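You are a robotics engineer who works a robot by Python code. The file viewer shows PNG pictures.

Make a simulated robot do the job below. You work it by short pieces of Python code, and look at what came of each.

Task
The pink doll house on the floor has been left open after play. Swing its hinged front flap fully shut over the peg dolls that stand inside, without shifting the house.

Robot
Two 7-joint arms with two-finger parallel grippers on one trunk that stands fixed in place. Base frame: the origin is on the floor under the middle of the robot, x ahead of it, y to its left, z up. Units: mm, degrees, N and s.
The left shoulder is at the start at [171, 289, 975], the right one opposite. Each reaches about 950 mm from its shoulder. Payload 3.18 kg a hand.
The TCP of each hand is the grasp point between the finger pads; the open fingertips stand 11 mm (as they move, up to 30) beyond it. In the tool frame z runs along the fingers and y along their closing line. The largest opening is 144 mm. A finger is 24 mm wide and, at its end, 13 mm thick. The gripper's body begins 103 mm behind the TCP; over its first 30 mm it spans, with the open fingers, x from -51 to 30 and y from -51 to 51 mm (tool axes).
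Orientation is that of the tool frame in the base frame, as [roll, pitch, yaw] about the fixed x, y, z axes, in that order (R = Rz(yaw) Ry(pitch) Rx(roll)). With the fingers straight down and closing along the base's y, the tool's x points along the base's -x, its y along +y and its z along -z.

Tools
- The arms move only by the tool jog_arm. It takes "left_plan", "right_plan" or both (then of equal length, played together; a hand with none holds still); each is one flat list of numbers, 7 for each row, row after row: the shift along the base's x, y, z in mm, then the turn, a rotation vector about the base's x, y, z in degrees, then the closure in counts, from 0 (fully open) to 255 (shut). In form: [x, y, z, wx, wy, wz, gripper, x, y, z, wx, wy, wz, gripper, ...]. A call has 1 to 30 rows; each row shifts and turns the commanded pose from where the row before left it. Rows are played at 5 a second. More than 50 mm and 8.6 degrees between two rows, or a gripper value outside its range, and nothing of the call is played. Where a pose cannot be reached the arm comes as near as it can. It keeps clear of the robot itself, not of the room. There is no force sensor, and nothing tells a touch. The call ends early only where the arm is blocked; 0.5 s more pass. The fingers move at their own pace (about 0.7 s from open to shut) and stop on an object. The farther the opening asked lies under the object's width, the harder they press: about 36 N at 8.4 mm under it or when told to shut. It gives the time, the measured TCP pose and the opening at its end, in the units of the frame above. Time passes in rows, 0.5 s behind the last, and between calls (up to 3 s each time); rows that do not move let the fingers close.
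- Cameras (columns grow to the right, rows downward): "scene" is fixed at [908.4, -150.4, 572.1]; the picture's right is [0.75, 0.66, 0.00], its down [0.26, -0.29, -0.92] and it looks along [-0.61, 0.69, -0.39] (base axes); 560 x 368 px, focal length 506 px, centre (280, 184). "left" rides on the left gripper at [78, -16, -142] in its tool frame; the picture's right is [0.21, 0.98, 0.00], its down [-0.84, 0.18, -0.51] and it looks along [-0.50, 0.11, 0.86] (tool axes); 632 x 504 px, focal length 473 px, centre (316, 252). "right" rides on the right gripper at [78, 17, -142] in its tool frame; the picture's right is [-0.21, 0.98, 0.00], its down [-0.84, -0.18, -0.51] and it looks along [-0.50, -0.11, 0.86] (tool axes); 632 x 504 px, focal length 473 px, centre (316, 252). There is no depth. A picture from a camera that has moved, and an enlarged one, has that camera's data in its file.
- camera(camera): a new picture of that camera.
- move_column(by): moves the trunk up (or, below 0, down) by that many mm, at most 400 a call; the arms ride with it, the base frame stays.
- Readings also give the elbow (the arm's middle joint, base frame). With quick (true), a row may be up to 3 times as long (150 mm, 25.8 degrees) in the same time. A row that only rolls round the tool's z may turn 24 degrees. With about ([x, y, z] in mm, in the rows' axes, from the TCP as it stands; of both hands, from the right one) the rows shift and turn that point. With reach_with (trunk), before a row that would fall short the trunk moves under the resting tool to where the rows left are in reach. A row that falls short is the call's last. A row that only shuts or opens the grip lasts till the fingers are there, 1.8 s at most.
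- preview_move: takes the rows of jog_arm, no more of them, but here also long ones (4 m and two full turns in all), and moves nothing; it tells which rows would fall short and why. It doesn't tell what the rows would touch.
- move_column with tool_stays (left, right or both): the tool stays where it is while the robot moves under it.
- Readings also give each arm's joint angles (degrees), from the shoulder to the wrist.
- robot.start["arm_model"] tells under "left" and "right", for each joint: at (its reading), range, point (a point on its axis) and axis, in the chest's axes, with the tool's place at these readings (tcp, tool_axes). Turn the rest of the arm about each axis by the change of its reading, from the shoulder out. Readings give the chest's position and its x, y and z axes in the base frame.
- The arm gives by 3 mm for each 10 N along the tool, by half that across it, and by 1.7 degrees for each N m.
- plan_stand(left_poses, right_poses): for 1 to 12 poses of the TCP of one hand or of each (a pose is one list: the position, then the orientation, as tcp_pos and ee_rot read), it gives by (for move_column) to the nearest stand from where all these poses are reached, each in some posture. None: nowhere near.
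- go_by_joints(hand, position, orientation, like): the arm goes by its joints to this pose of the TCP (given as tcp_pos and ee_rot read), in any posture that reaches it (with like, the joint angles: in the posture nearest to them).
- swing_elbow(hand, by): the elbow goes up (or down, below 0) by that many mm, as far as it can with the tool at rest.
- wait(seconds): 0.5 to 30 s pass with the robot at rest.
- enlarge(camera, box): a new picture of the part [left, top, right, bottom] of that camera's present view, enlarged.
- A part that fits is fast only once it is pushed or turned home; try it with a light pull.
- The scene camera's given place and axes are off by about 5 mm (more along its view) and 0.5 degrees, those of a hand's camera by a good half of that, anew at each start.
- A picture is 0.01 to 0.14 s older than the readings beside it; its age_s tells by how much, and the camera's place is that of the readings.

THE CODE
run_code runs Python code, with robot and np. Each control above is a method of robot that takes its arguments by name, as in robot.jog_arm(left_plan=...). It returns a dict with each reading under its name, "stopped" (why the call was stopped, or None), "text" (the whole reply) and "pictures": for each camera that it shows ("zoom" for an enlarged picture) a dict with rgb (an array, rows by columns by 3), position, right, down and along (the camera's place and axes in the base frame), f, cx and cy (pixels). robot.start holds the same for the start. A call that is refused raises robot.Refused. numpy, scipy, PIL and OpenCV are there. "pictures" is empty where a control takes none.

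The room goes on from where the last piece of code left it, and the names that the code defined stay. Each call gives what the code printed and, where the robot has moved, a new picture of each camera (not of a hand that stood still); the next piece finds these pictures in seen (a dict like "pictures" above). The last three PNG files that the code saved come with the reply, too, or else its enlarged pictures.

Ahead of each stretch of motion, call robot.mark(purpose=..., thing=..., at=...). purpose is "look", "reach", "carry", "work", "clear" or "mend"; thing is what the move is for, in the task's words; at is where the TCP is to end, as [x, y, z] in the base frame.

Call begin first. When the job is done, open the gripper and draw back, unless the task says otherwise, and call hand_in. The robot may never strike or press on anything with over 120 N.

Request:
begin()

```text
The code runs in /workdir/runs/start0.
time: 0.0
left_tcp_pos: [268.8, 414.1, 287.8]
left_ee_rot: [-179.9, 0.0, 180.0]
left_width: 144.1
left_joint angles: [-4.5, 21.6, 3.2, 107.4, 42.3, -78.4, 26.0]
left_elbow: [-25.2, 422.2, 702.3]
right_tcp_pos: [411.3, 80.1, 375.0]
right_ee_rot: [-180.0, 0.0, -180.0]
right_width: 143.7
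right_joint angles: [57.0, -2.9, -73.5, 84.2, 56.2, -113.6, 111.0]
right_elbow: [306.5, -241.6, 638.3]
trunk travel left (down, up): [-67.0, 303.0]
chest position: [154.7, 0.2, 985.9]
chest axes: [[0.8043, -0.0002, -0.5943], [0.0002, 1.0, 0.0], [0.5943, -0.0001, 0.8043]]
at 0 s; pictures: scene, right, left
```

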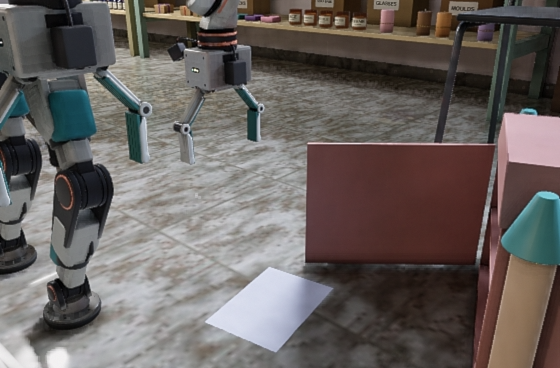

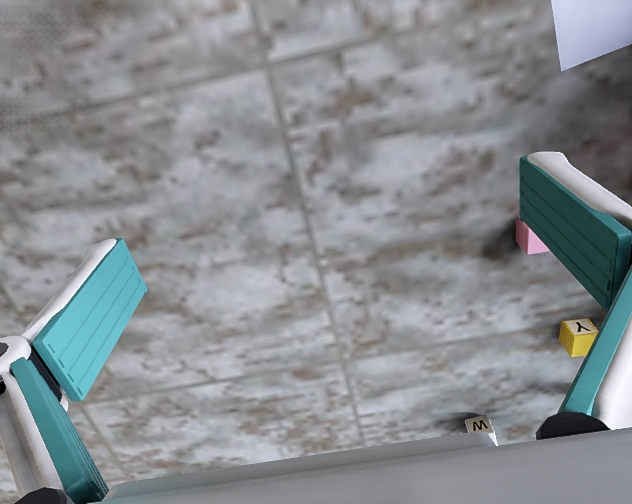

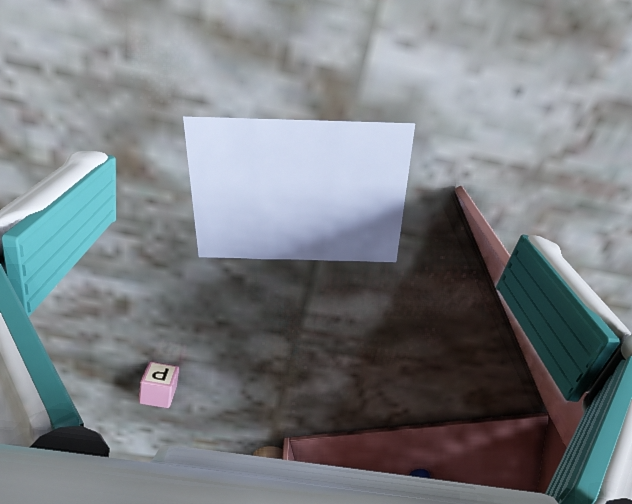

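```python
import numpy as np
from PIL import Image
print(robot.start.keys())
for k,p in robot.start['pictures'].items():
    print(k,{a:(np.round(b,4).tolist() if a!='rgb' else b.shape) for a,b in p.items()})
    im=Image.fromarray(p['rgb']); im=im.resize((im.width*2,im.height*2),Image.LANCZOS); im.save(f's_{k}.png')
print(robot.start['arm_model'])
print(robot.start['text'])
```

```text
dict_keys(['stopped', 'text', 'time', 'left_tcp_pos', 'left_ee_rot', 'left_width', 'left_joint angles', 'left_elbow', 'right_tcp_pos', 'right_ee_rot', 'right_width', 'right_joint angles', 'right_elbow', 'trunk travel left (down, up)', 'chest position', 'chest axes', 'pictures', 'arm_model'])
scene {'position': [908.4, -150.4, 572.1], 'right': [0.7531, 0.6579, 0.0], 'down': [0.2576, -0.2949, -0.9201], 'along': [-0.6053, 0.693, -0.3916], 'f': 505.5, 'cx': 280.0, 'cy': 184.0, 'age_s': 0.024, 'rgb': (368, 560, 3)}
right {'position': [334.1, 97.9, 516.2], 'right': [0.2105, 0.9776, 0.0001], 'down': [0.8422, -0.1813, 0.5077], 'along': [0.4963, -0.1068, -0.8615], 'f': 472.6, 'cx': 316.0, 'cy': 252.0, 'age_s': 0.048, 'rgb': (504, 632, 3)}
left {'position': [192.6, 398.3, 429.7], 'right': [-0.2084, 0.9781, 0.001], 'down': [0.8424, 0.179, 0.5081], 'along': [0.4968, 0.1067, -0.8612], 'f': 472.6, 'cx': 316.0, 'cy': 252.0, 'age_s': 0.022, 'rgb': (504, 632, 3)}
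{'left': {'at': [-4.55, 21.64, 3.21, 107.4, 42.28, -78.44, 25.98], 'range': [[-66.0, 170.0], [-23.0, 147.0], [-147.0, 147.0], [2.0, 144.0], [-164.0, 164.0], [-164.0, 164.0], [-172.0, 172.0]], 'point': [[20.0, 215.6, 0.0], [20.0, 288.6, 0.0], [12.0, 328.8, -101.2], [24.4, 424.4, -339.1], [136.1, 429.4, -343.5], [358.5, 415.6, -293.0], [391.2, 415.6, -337.2]], 'axis': [[0.0, -1.0, 0.0], [0.9969, 0.0, -0.0793], [0.0737, -0.3687, 0.9266], [0.0267, -0.9281, -0.3714], [-0.9733, 0.0605, -0.2213], [-0.6024, -0.7784, 0.1767], [-0.5943, -0.0001, 0.8043]], 'slides': [False, False, False, False, False, False, False], 'tcp': [507.7, 415.6, -494.8], 'tool_axes': [[-0.8043, 0.0002, -0.5943], [0.0001, 1.0, 0.0002], [0.5943, 0.0001, -0.8043]]}, 'right': {'at': [56.99, -2.93, -73.54, 84.19, 56.2, -113.56, 110.98], 'range': [[-66.0, 170.0], [-23.0, 147.0], [-147.0, 147.0], [2.0, 144.0], [-164.0, 164.0], [-164.0, 164.0], [-172.0, 172.0]], 'point': [[20.0, -215.6, 0.0], [20.0, -288.6, 0.0], [111.5, -283.0, -59.4], [328.4, -240.0, -189.8], [375.3, -138.5, -185.2], [420.4, 80.4, -137.7], [453.2, 80.4, -181.9]], 'axis': [[0.0, -1.0, 0.0], [-0.5448, 0.0, -0.8386], [0.8375, 0.0511, -0.5441], [0.5346, -0.2829, 0.7964], [0.1975, 0.958, 0.2078], [0.9476, 0.3097, 0.0788], [0.5947, 0.0001, -0.804]], 'slides': [False, False, False, False, False, False, False], 'tcp': [569.7, 80.4, -339.5], 'tool_axes': [[-0.804, 0.0005, -0.5947], [0.0003, 1.0, 0.0003], [0.5947, 0.0001, -0.804]]}}
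time: 0.0
left_tcp_pos: [268.8, 414.1, 287.8]
left_ee_rot: [-179.9, 0.0, 180.0]
left_width: 144.1
left_joint angles: [-4.5, 21.6, 3.2, 107.4, 42.3, -78.4, 26.0]
left_elbow: [-25.2, 422.2, 702.3]
right_tcp_pos: [411.3, 80.1, 375.0]
right_ee_rot: [-180.0, 0.0, -180.0]
right_width: 143.7
right_joint angles: [57.0, -2.9, -73.5, 84.2, 56.2, -113.6, 111.0]
right_elbow: [306.5, -241.6, 638.3]
trunk travel left (down, up): [-67.0, 303.0]
chest position: [154.7, 0.2, 985.9]
chest axes: [[0.8043, -0.0002, -0.5943], [0.0002, 1.0, 0.0], [0.5943, -0.0001, 0.8043]]
at 0 s; pictures: s_scene.png, s_right.png, s_left.png
```

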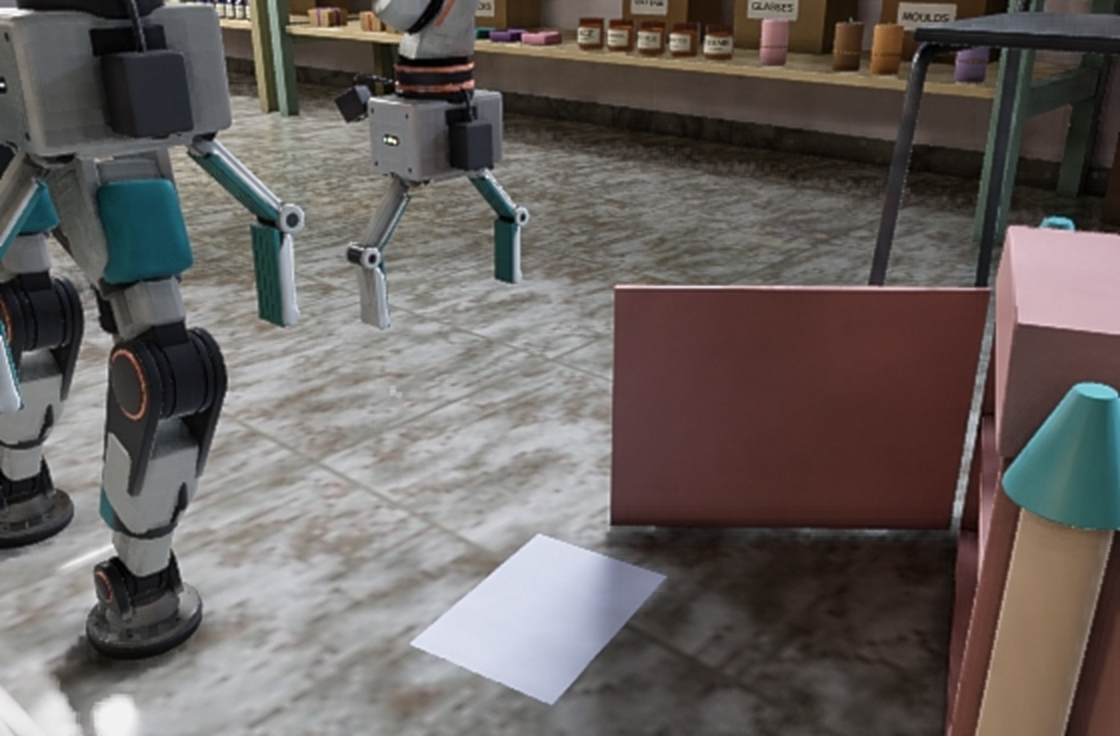

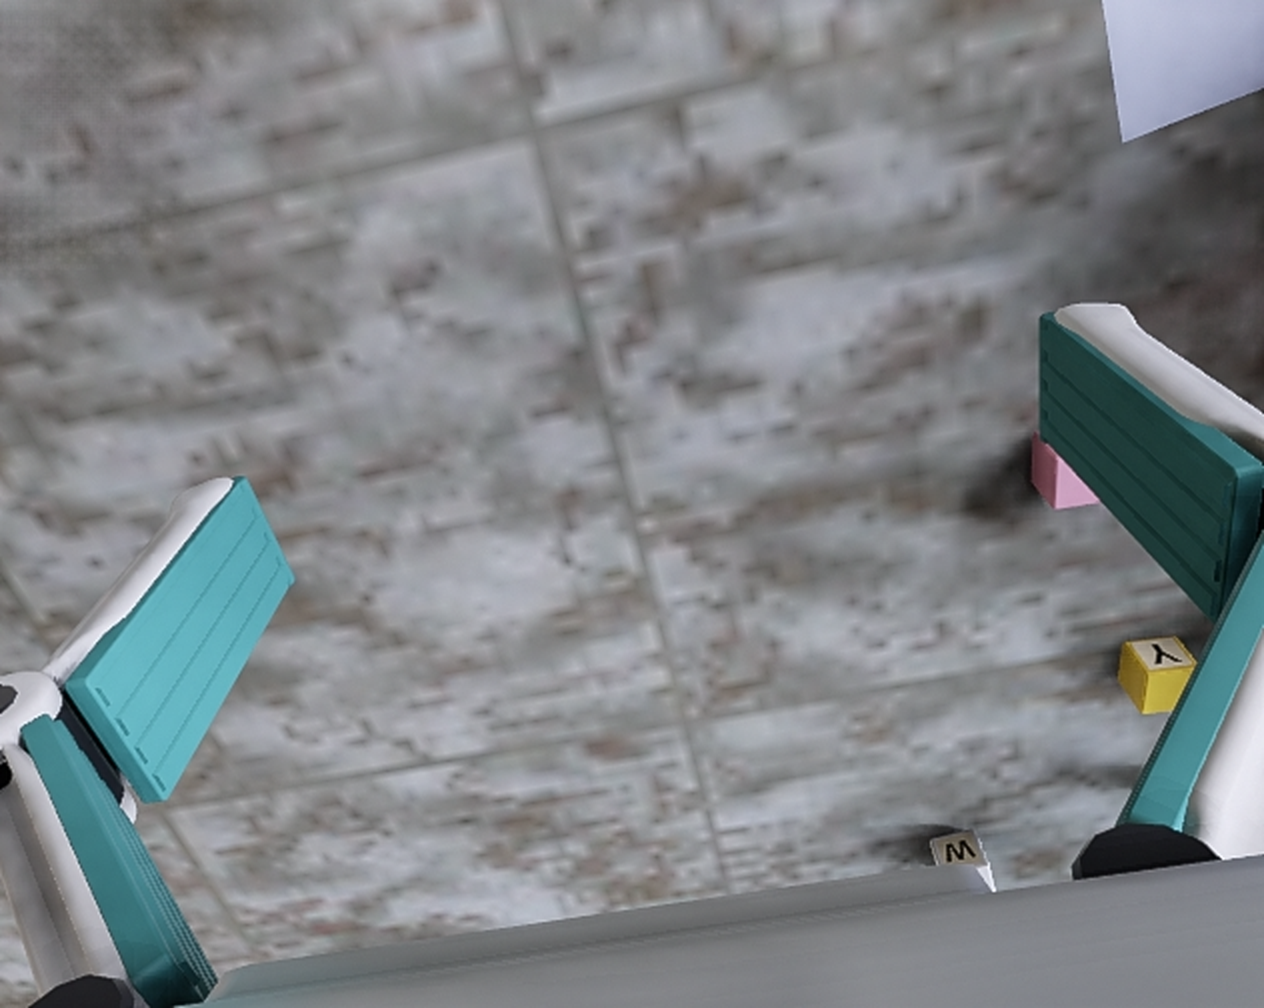

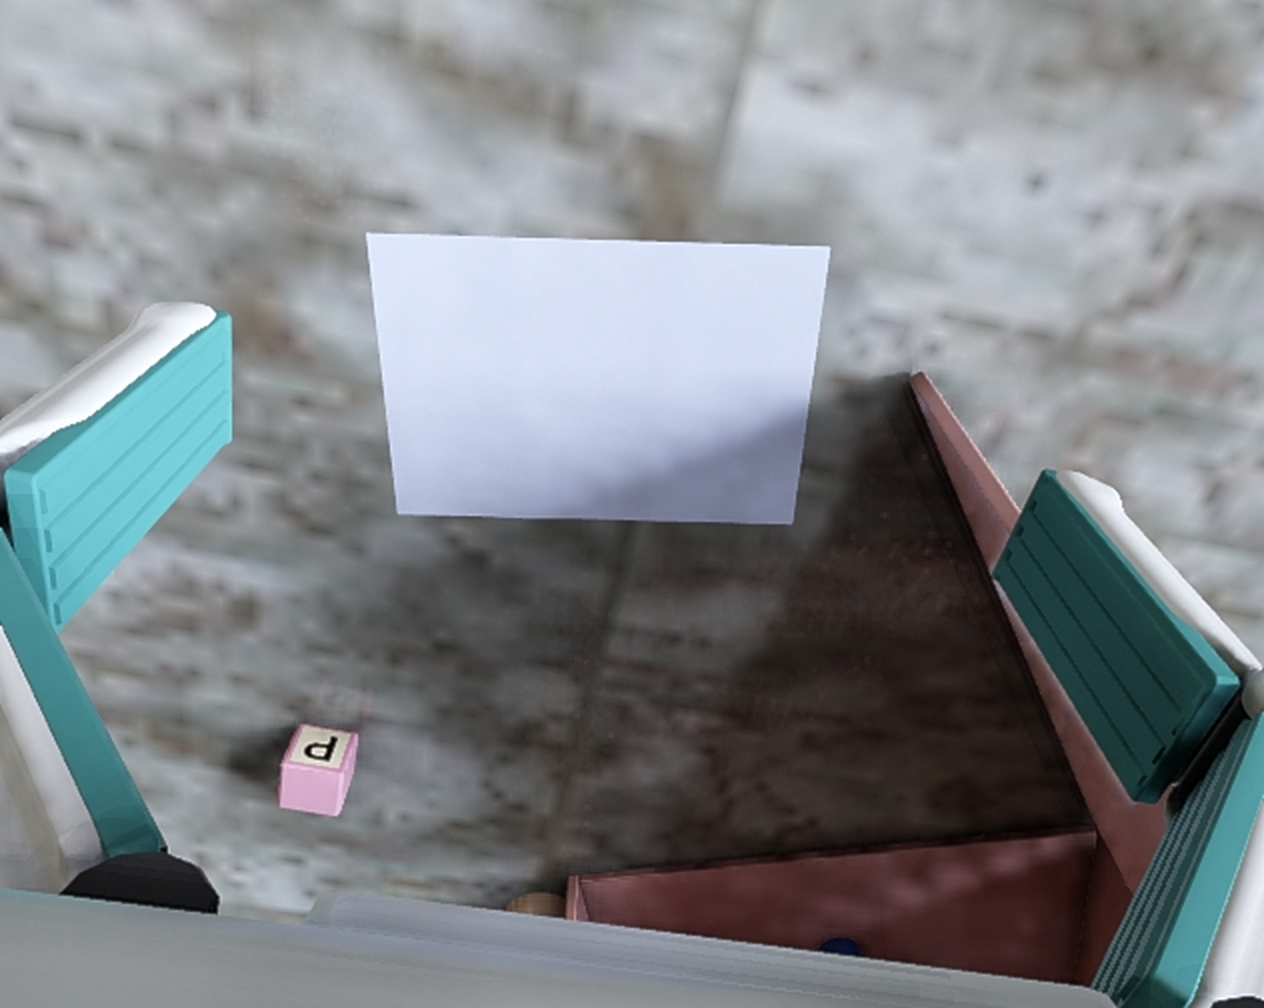

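```python
P=robot.start['pictures']
def ray(p,u,v):
    d=np.array(p['along'])+np.array(p['right'])*(u-p['cx'])/p['f']+np.array(p['down'])*(v-p['cy'])/p['f']
    return np.array(p['position'],float),d/np.linalg.norm(d)
def onz(p,u,v,z=0):
    o,d=ray(p,u,v); return o+d*(z-o[2])/d[2]
def proj(p,X):
    r=np.array(X,float)-np.array(p['position']); z=r@np.array(p['along'])
    return np.array([p['cx']+p['f']*(r@np.array(p['right']))/z,p['cy']+p['f']*(r@np.array(p['down']))/z])
def tri(*obs):
    A=np.zeros((3,3));b=np.zeros(3)
    for p,u,v in obs:
        o,d=ray(p,u,v);M=np.eye(3)-np.outer(d,d);A+=M;b+=M@o
    X=np.linalg.solve(A,b)
    return X,[np.round(proj(p,X)-[u,v],1) for p,u,v in obs]
np.set_printoptions(precision=1,suppress=True)
S,L,Rr=P['scene'],P['left'],P['right']
print('paper S',[onz(S,*q) for q in [(269.5,267),(333,288.5),(276,352),(205.5,322)]])
print('paper L',[onz(L,*q) for q in [(183.5,116.5),(415,123.5),(396.5,262),(199,257)]])
print('paper R',onz(Rr,561.5,71))
print('flap bottom S',onz(S,305.5,262),onz(S,475,263.5))
print('flap L',onz(L,455.5,188),onz(L,547,415),onz(L,284,438))
print('block',onz(L,155,405))
z=robot.enlarge(camera='scene',box=[280,90,560,368]); Image.fromarray(z['pictures']['zoom']['rgb']).save('z1.png'); Z1=z['pictures']['zoom']
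z=robot.enlarge(camera='left',box=[400,160,632,504]); Image.fromarray(z['pictures']['zoom']['rgb']).save('z2.png'); Z2=z['pictures']['zoom']
z=robot.enlarge(camera='left',box=[230,380,600,504]); Image.fromarray(z['pictures']['zoom']['rgb']).save('z3.png'); Z3=z['pictures']['zoom']
for Z in (Z1,Z2,Z3): print({a:(b if a!='rgb' else b.shape) for a,b in Z.items()})
```

```text
paper S [array([298.4, 514.7,   0. ]), array([443.2, 538.9,   0. ]), array([477.2, 333.4,   0. ]), array([333.5, 308.4,   0. ])]
paper L [array([326.4, 304.9,   0. ]), array([289. , 511.4,   0. ]), array([434.7, 538.3,  -0. ]), array([472.3, 331.3,   0. ])]
paper R [472.5 327.9   0. ]
flap bottom S [342.7 579.4   0. ] [615.8 810.1   0. ]
flap L [341.1 569.8   0. ] [622.3 803.6   0. ] [740.  470.4   0. ]
block [710.7 294.4  -0. ]
{'position': array([ 908.4, -150.4,  572.1]), 'right': array([0.8, 0.7, 0. ]), 'down': array([ 0.3, -0.3, -0.9]), 'along': array([-0.6,  0.7, -0.4]), 'f': 669.2, 'cx': 189.4, 'cy': 124.4, 'age_s': 0.024, 'rgb': (368, 560, 3)}
{'position': array([192.6, 398.3, 429.7]), 'right': array([-0.2,  1. ,  0. ]), 'down': array([0.8, 0.2, 0.5]), 'along': array([ 0.5,  0.1, -0.9]), 'f': 692.5, 'cx': 169.0, 'cy': 134.8, 'age_s': 0.022, 'rgb': (504, 632, 3)}
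{'position': array([192.6, 398.3, 429.7]), 'right': array([-0.2,  1. ,  0. ]), 'down': array([0.8, 0.2, 0.5]), 'along': array([ 0.5,  0.1, -0.9]), 'f': 807.3, 'cx': 146.9, 'cy': 73.6, 'age_s': 0.022, 'rgb': (504, 632, 3)}
at 0 s; pictures: z1.png, z2.png, z3.png
```

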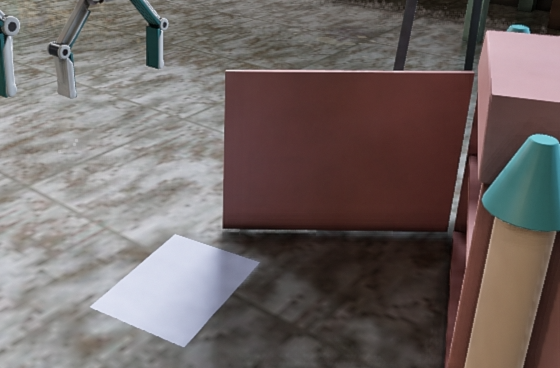

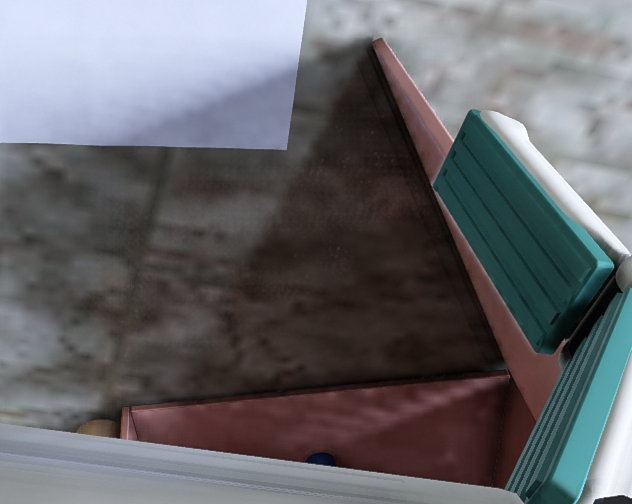

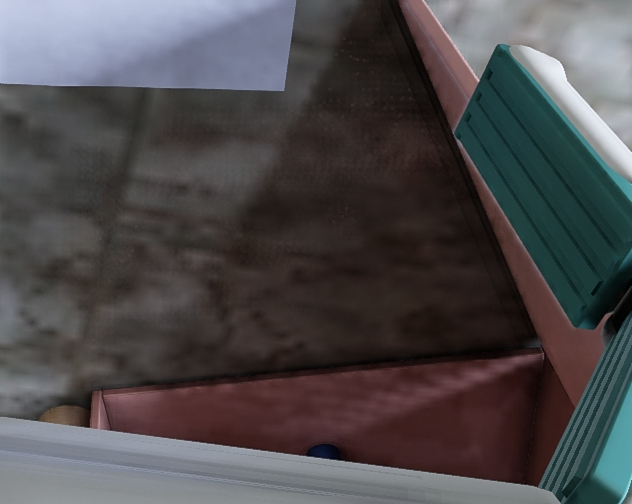

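```python
def zoom(cam,box,name):
    z=robot.enlarge(camera=cam,box=box)['pictures']['zoom']
    im=Image.fromarray(z['rgb']); im=im.resize((im.width*2,im.height*2),Image.LANCZOS); im.save(name)
    z=dict(z); 
    for k in ('f','cx','cy'): z[k]=z[k]*2
    return z
Za=zoom('scene',[420,95,560,187],'za.png')
Zb=zoom('scene',[420,200,560,292],'zb.png')
Zc=zoom('scene',[230,130,440,268],'zc.png')
for Z in (Za,Zb,Zc): print(Z['f'],Z['cx'],Z['cy'])
```

```text
4044.2 -1120.0 712.0
4044.2 -1120.0 -128.0
2696.2 266.6 288.0
at 0 s; pictures: za.png, zb.png, zc.png
```

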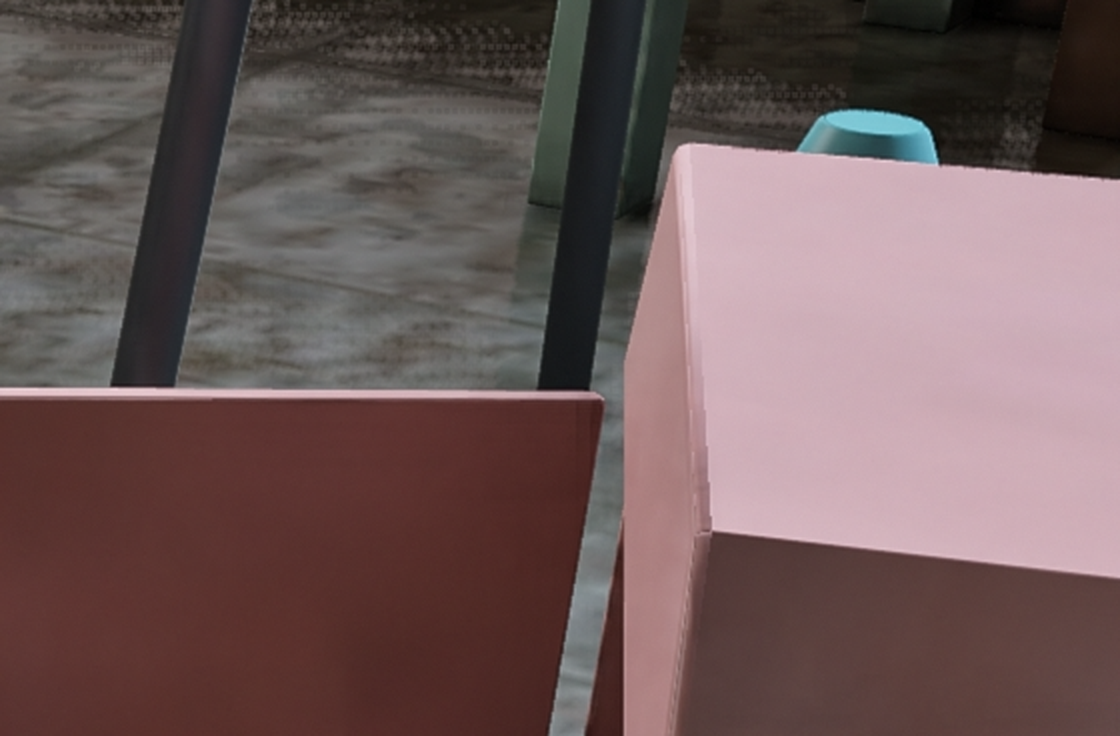

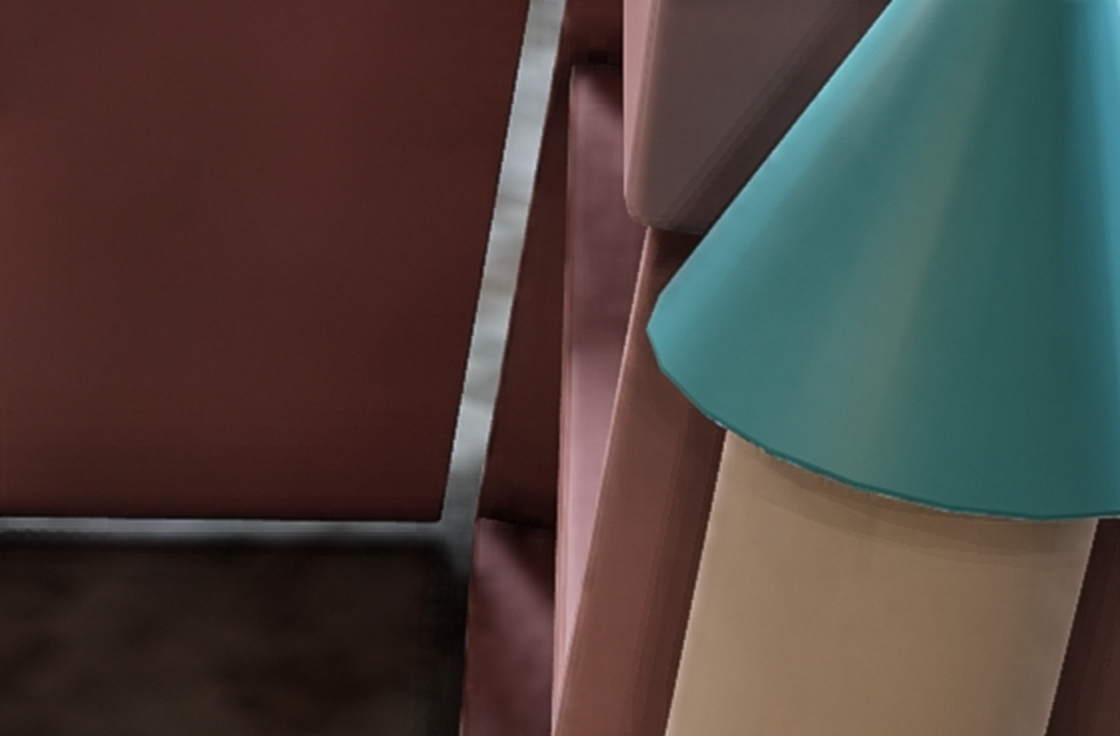

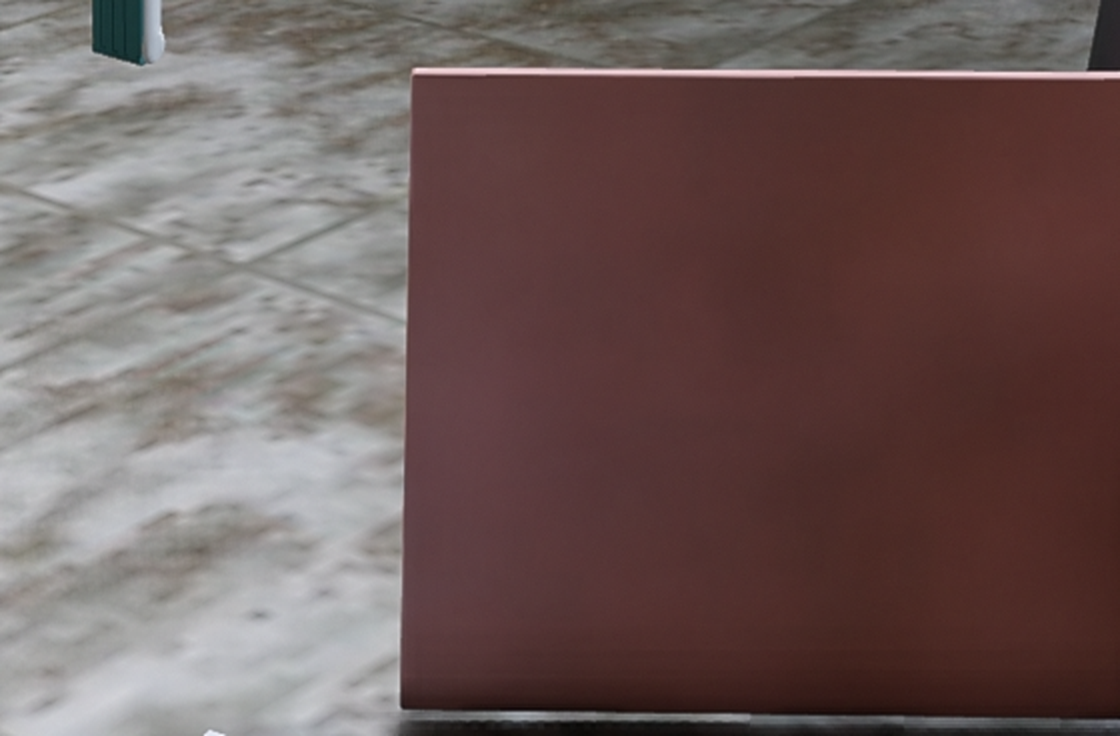

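```python
print('free bottom',tri((Zc,401,708),(L,456.5,188)))
print('hinge bottom S z6',onz(Zb,440,521,6),'free bottom S z6',onz(Zc,401,708,6))
def onplane(p,u,v,X0,n):
    o,d=ray(p,u,v); return o+d*((np.array(X0)-o)@n)/(d@n)
A=onz(Zb,440,521,6);B=onz(Zc,401,708,6)
t=(B-A)/np.linalg.norm(B-A); n=np.array([-t[1],t[0],0]); print(np.linalg.norm(B-A),np.degrees(np.arctan2(t[1],t[0])))
print('top free',onplane(Zc,413,76,A,n),'top hinge',onplane(Za,603,401,A,n))
print('house floor corner',tri((Zb,478,520),(Z3,543,351)))
for z in (0,5,10): print(z,onz(Z3,543,351,z),onz(Z3,92,391,z), onz(Zb,478,520,z), onz(L,456.5,188,z))
Zd=zoom('left',[440,170,520,234],'zd.png')
Ze=zoom('left',[490,370,600,458],'ze.png')
Zf=zoom('left',[240,400,340,480],'zf.png')
for Z in (Zd,Ze,Zf): print(Z['f'],Z['cx'],Z['cy'])
```

```text
free bottom (array([343.1, 573.9,  -0.9]), [array([-6.2,  4. ]), array([2. , 2.3])])
hinge bottom S z6 [621.3 793.8   6. ] free bottom S z6 [350.  569.1   6. ]
352.30658516165516 -140.3606428522605
top free [349.4 568.5 266.8] top hinge [620.2 792.9 268.2]
house floor corner (array([625.1, 808.9,  -1.5]), [array([-5.4,  7.5]), array([2.4, 2.9])])
0 [621.  804.2   0. ] [739.7 470.1   0. ] [625.6 810.9   0. ] [340.9 570.8   0. ]
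5 [616.  799.5   5. ] [733.3 469.3   5. ] [628.1 802.5   5. ] [339.1 568.8   5. ]
10 [611.  794.7  10. ] [726.9 468.4  10. ] [630.5 794.1  10. ] [337.4 566.8  10. ]
7444.0 -1951.0 1291.6
5413.8 -1991.0 -1351.6
5955.2 959.6 -1864.8
at 0 s; pictures: zd.png, ze.png, zf.png
```

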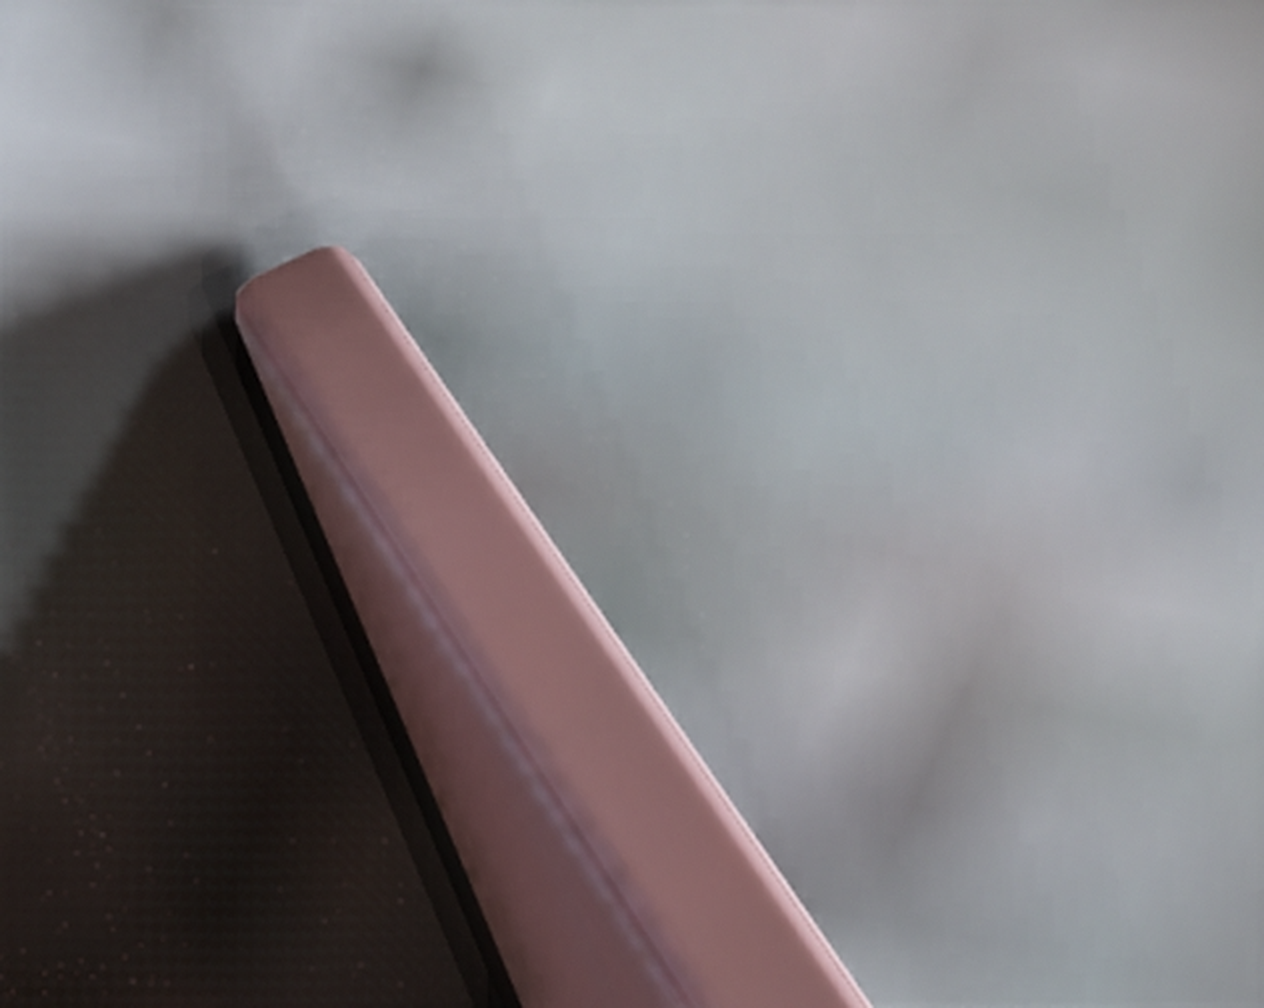

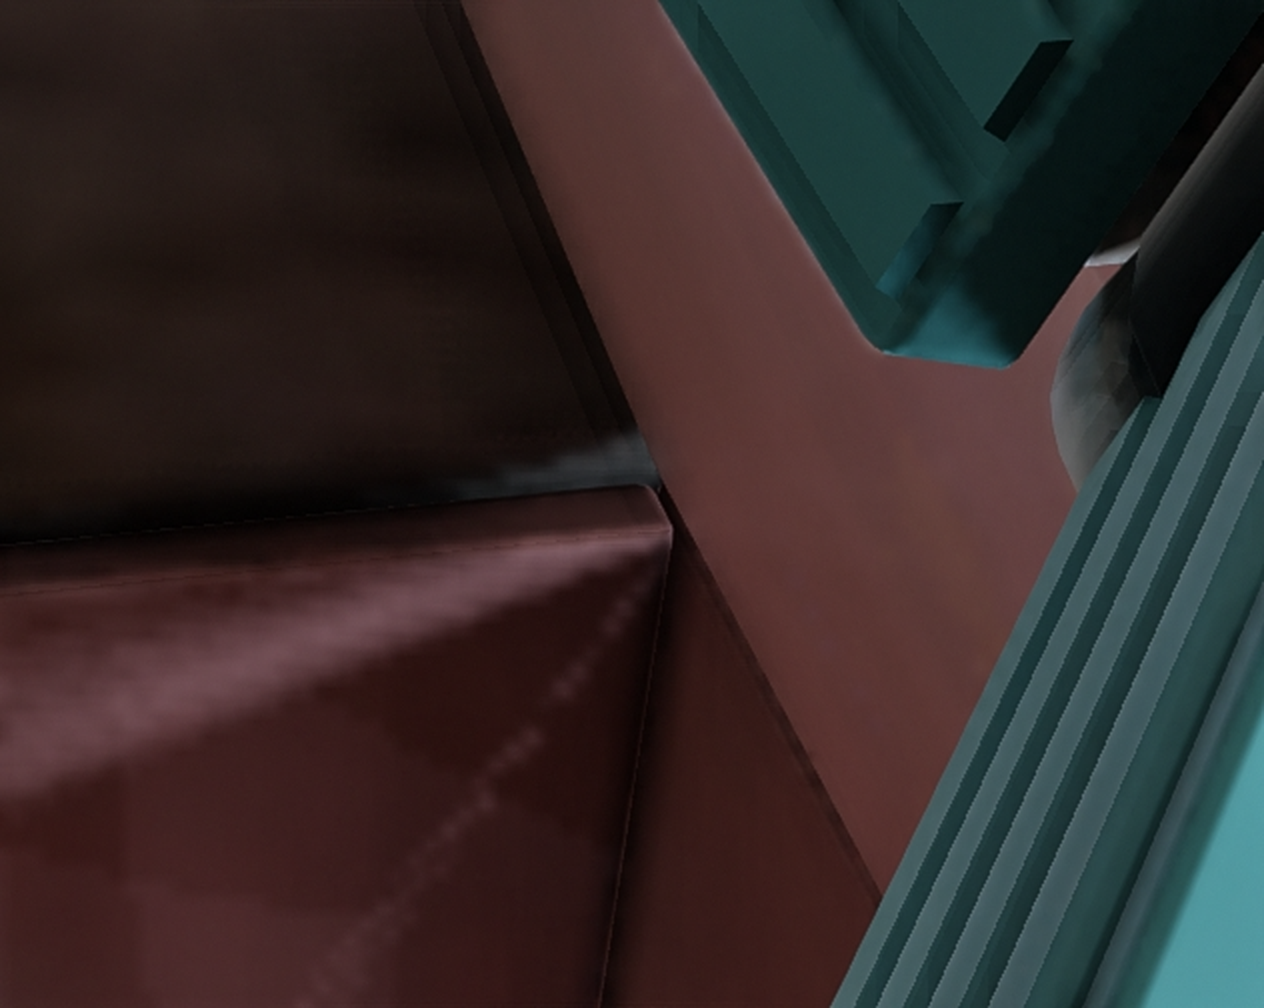

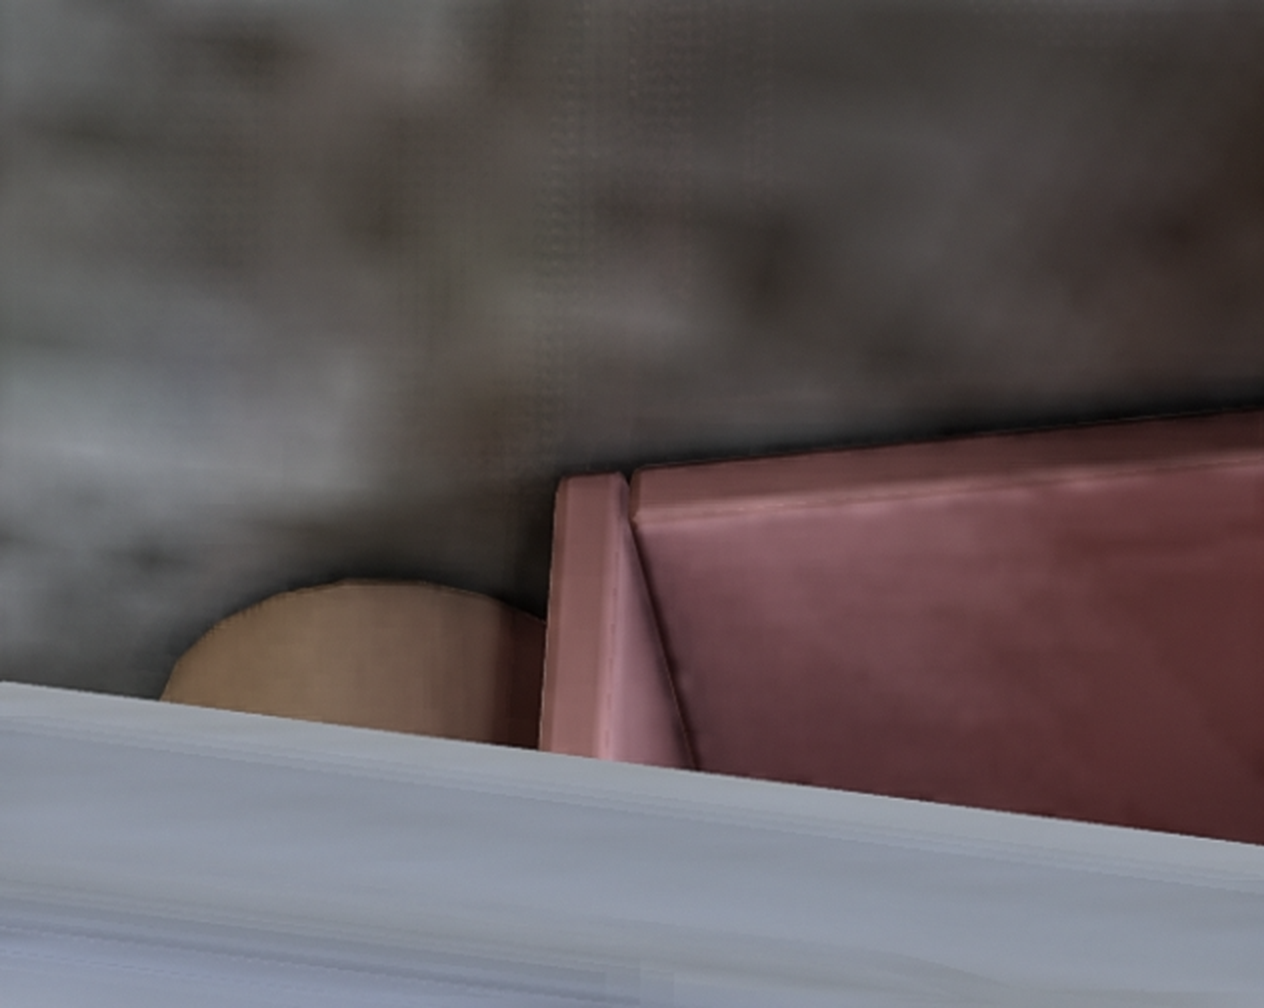

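```python
for z in (3,6):
    print('flap free inner/outer',onz(Zd,232,298,z),onz(Zd,338,243,z),'along bottom',onz(Zd,523,1006,z),onz(Ze,465,2,z),onz(Ze,660,480,z))
c1=onz(Zf,558,480,0); c2=onz(Ze,648,485,0); print('front floor edge',c1,onz(Zf,632,469,0),onz(Zf,1262,409,0),onz(Ze,2,544,0),c2)
d=c1-c2; print(np.degrees(np.arctan2(d[1],d[0])),np.linalg.norm(d))
tt=d/np.linalg.norm(d); nn=np.array([tt[1],-tt[0],0]); print(tt.round(3).tolist(),nn.round(3).tolist())
# roof points from the scene: on the near gable plane
for nm,(Z,u,v) in dict(eave_near=(Zb,630,215),ridge_near=(Za,712,532)).items():
    X=onplane(Z,u,v,c1+tt*10,tt); print(nm,X,'out',(X-c1)@nn)
for nm,(Z,u,v) in dict(eave_far=(Za,625,362),ridge_far=(Za,682,145),floor_far=(Zb,478,520),floor2_far=(Zb,572,65)).items():
    X=onplane(Z,u,v,c2-tt*(15 if 'floor' not in nm else 0),tt); print(nm,X,'out',(X-c1)@nn)
for nm,(Z,u,v) in dict(wall_near_top=(Zb,648,228),wall_near_lo=(Zb,556,734)).items():
    X=onplane(Z,u,v,c1,tt); print(nm,X,'out',(X-c1)@nn)
```

```text
flap free inner/outer [341.1 568.1   3. ] [336.3 573.2   3. ] along bottom [384.2 604.2   3. ] [549.  744.4   3. ] [613.7 798.6   3. ]
flap free inner/outer [340.1 566.9   6. ] [335.3 572.    6. ] along bottom [382.8 602.8   6. ] [546.5 742.    6. ] [610.7 795.8   6. ]
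front floor edge [740.1 470.6   0. ] [736.7 478.2   0. ] [712.9 543.    0. ] [642.5 731.4   0. ] [617.7 800.4   0. ]
-69.63771542961902 351.8572749488268
[0.348, -0.938, 0.0] [-0.938, -0.348, 0.0]
eave_near [743.1 461.  270.7] out 0.5618196500024211
ridge_near [740.8 460.2 358.9] out 2.9936250856170403
eave_far [616.6 816.  271.3] out -4.392702437424461
ridge_far [620.3 817.4 324.8] out -8.340268857418678
floor_far [627.6 804.1   4. ] out -10.537929719903033
floor2_far [630.1 805.  136. ] out -13.216840344959436
wall_near_top [743.3 471.7 264.1] out -3.332929218275886
wall_near_lo [744.1 472.  166.9] out -4.224838578628498
at 0 s; pictures: none, as the robot has not moved
```

```python
from scipy.spatial.transform import Rotation as Rot
def Rhand(psi,a):
    a=np.radians(a)
    M=np.array([[-np.cos(a),0,-np.sin(a)],[0,1,0],[np.sin(a),0,-np.cos(a)]]).T
    return Rot.from_euler('z',psi,degrees=True)*Rot.from_matrix(M)
H=np.array([609.,803.,0])
TH0,TH1=220.2,290.4
def uv(th):
    t=np.radians(th); return np.array([np.cos(t),np.sin(t),0]),np.array([np.sin(t),-np.cos(t),0])  # radial, outward
TILT=35; RC=305; ZC=220
def pose(th,off,psi=None,r=None,z=None):
    # off: distance of the fingertip's edge from the plane through the hinge
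    u,o=uv(th); psi=(th-270) if psi is None else psi
    R=Rhand(psi,TILT)
    tip=H+u*(RC if r is None else r)+o*off+np.array([0,0,ZC if z is None else z])
    return tip-R.apply([-12,0,28]),R
def rows(p0,R0,poses,g):
    out=[];p,R=np.array(p0,float),R0
    for i,(q,Q) in enumerate(poses):
        out+=list(q-p)+list((Q*R.inv()).as_rotvec(degrees=True))+[g[i] if hasattr(g,'__len__') else g]
        p,R=q,Q
    return [float(x) for x in out]
p0=np.array(robot.start['left_tcp_pos']);R0=Rot.from_euler('xyz',robot.start['left_ee_rot'],degrees=True)
for name,f in dict(follow=lambda th:th-270,half=lambda th:-30+(th-TH0)/(TH1-TH0)*50.4).items():
    ps=[pose(TH0,65,f(TH0))]+[pose(th,3,f(th)) for th in np.linspace(TH0,TH1+2,9)]
    print(name,[q[0].round(0).tolist() for q in ps])
    print(robot.preview_move(left_plan=rows(p0,R0,ps,255))['text'])
```

```text
follow [[317.0, 676.0, 236.0], [357.0, 628.0, 236.0], [388.0, 591.0, 236.0], [424.0, 559.0, 236.0], [465.0, 533.0, 236.0], [509.0, 514.0, 236.0], [555.0, 501.0, 236.0], [603.0, 497.0, 236.0], [651.0, 500.0, 236.0], [699.0, 510.0, 236.0]]
left hand would fall short: row 1, 2 (row 1: the arm is stretched; short by 22.0 mm and 5.0 degrees; another posture of the arm reaches the last pose; with reach_with the robot looks for a place from which the rows are in reach)
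half [[312.0, 669.0, 236.0], [352.0, 621.0, 236.0], [384.0, 584.0, 236.0], [421.0, 553.0, 236.0], [463.0, 528.0, 236.0], [508.0, 509.0, 236.0], [555.0, 498.0, 236.0], [604.0, 495.0, 236.0], [652.0, 499.0, 236.0], [698.0, 510.0, 236.0]]
every row is in reach
at 0 s; pictures: scene
```

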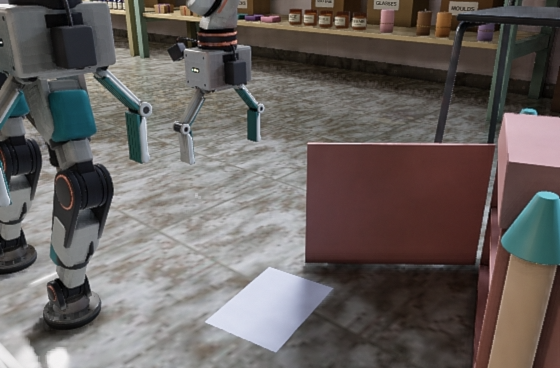

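```python
from scipy.spatial.transform import Slerp
PSI0=-27
def psi_of(th): return PSI0+(th-TH0)/(TH1-TH0)*(20.4-PSI0)
p1,R1=pose(TH0,60,PSI0)
C=np.array([255,620,255.])
N=11
s=np.arange(1,N+1)/N; s=0.5*s+0.5*(3*s**2-2*s**3)
sl=Slerp([0,1],Rot.concatenate([R0,R1]))
ps=[((1-t)**2*p0+2*t*(1-t)*C+t*t*p1,sl(t)) for t in s]
plan=rows(p0,R0,ps,255)
print(np.array(plan).reshape(-1,7))
pv=robot.preview_move(left_plan=plan)['text']; print(pv)
if 'every row' in pv:
    robot.mark(purpose='reach',thing='front flap of the doll house',at=[float(x) for x in p1.round(0)])
    r=robot.jog_arm(left_plan=plan); print(r['text']); cmd=(p1,R1)
```

```text
[[ -1.3  23.   -3.7  -0.5  -2.   -1.5 255. ]
 [ -1.1  29.5  -4.9  -0.6  -2.7  -2.  255. ]
 [ -0.1  32.9  -5.6  -0.8  -3.2  -2.4 255. ]
 [  1.4  33.5  -6.   -0.9  -3.6  -2.7 255. ]
 [  3.2  31.8  -6.1  -0.9  -3.8  -2.9 255. ]
 [  5.2  28.3  -5.9  -0.9  -3.9  -3.  255. ]
 [  6.9  23.7  -5.4  -0.9  -3.8  -2.9 255. ]
 [  8.1  18.6  -4.8  -0.9  -3.6  -2.7 255. ]
 [  8.6  13.6  -4.   -0.8  -3.2  -2.4 255. ]
 [  8.1   9.2  -3.1  -0.6  -2.7  -2.  255. ]
 [  6.5   5.5  -2.2  -0.5  -2.   -1.5 255. ]]
every row is in reach
time: 2.8
left_tcp_pos: [313.9, 664.2, 236.4]
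left_ee_rot: [180.0, 35.1, 153.2]
left_width: 0.0
left_joint angles: [20.1, 36.1, 19.3, 30.4, 124.4, -65.5, -103.8]
left_elbow: [117.4, 510.2, 690.4]
right_tcp_pos: [411.3, 80.0, 375.0]
right_ee_rot: [-180.0, 0.0, -180.0]
right_width: 143.9
right_joint angles: [57.1, -2.9, -73.5, 84.4, 56.2, -113.8, 111.1]
right_elbow: [308.1, -238.7, 640.0]
left joints allow a turn about the tool's z of: [70.0, -280.0]
trunk travel left (down, up): [-67.0, 303.0]
chest position: [155.9, 0.2, 985.8]
chest axes: [[0.8026, 0.0, -0.5965], [0.0, 1.0, 0.0], [0.5965, 0.0, 0.8026]]
at 3 s; pictures: scene, left
```

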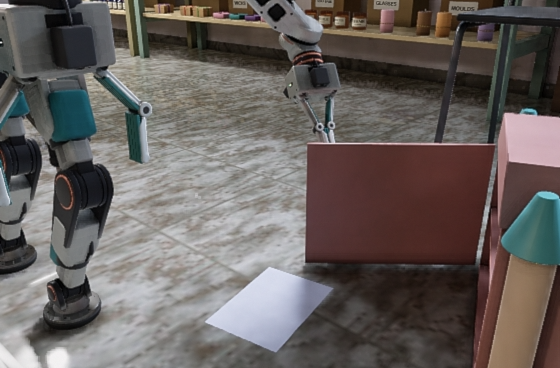

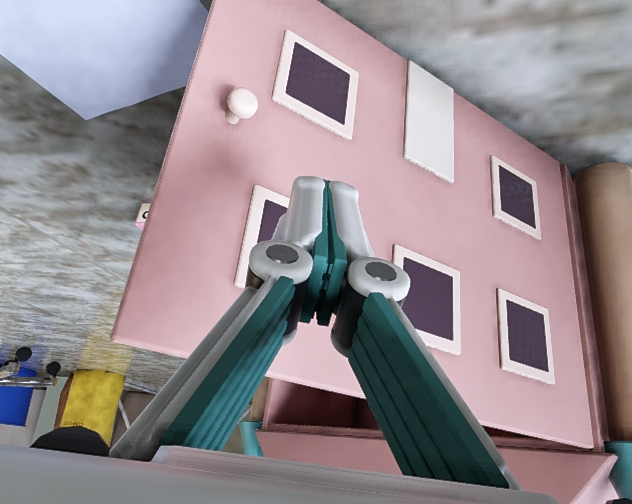

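```python
L1=seen['left']
u0,o0=uv(TH0)
Fo=np.array([336.3,573.2,0])  # outer face at the free edge
def onflap(u,v,off=0):
    X=onplane(L1,u,v,Fo+o0*off,o0); return np.array([(X-H)@u0,X[2]])
print('outer face offset from H',(Fo-H)@o0)
for nm,q in dict(topfree=(110,341),tophinge=(594,449),bothinge=(559,163),knobbase=(232,119),winA1=(254,185),winA2=(235,286),winB1=(394,244),winB2=(461,270),winB3=(461,355),winlo=(287,29),winlo2=(272,99),winlo3=(353,139)).items(): print(nm,onflap(*q))
for off in (15,20,25): print('knob head',off,onflap(242,102,off))
print('top free tri',tri((L1,110,341),(Zc,413,69)),'top hinge',tri((L1,594,449),(Za,598,393)))
tcp=np.array(r['left_tcp_pos']);Rt=Rot.from_euler('xyz',r['left_ee_rot'],degrees=True)
for zz in (11,20,25,30): print(zz,[proj(L1,tcp+Rt.apply([x,0,zz])) for x in (12,-12)])
Zg=zoom('left',[200,70,420,330],'zg.png')
Zh=zoom('left',[470,140,632,504],'zh.png')
Zi=zoom('scene',[270,40,390,160],'zi.png')
```

```text
outer face offset from H 0.49598406208045276
topfree [357.6 268.7]
tophinge [  8.1 267. ]
bothinge [9.4 7.9]
knobbase [330.6 136.3]
winA1 [310.3 170.7]
winA2 [309.4 229.4]
winB1 [210.3 169.9]
winB2 [148.8 167.8]
winB3 [149.7 228. ]
winlo [309.8  49.3]
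winlo2 [310.2 109.3]
winlo3 [249.8 107. ]
knob head 15 [331.6 135.3]
knob head 20 [333.  139.7]
knob head 25 [334.4 144.2]
top free tri (array([346. , 567.5, 267.8]), [array([7.1, 4.1]), array([-9. ,  3.2])]) top hinge (array([616.2, 801.1, 266.4]), [array([0.5, 1.1]), array([-0.8,  3.4])])
11 [array([322.4, 195.9]), array([308.7, 254. ])]
20 [array([322.1, 186. ]), array([309. , 242.2])]
25 [array([322. , 180.8]), array([309.2, 236.1])]
30 [array([321.8, 175.9]), array([309.3, 230.2])]
at 3 s; pictures: zg.png, zh.png, zi.png
```

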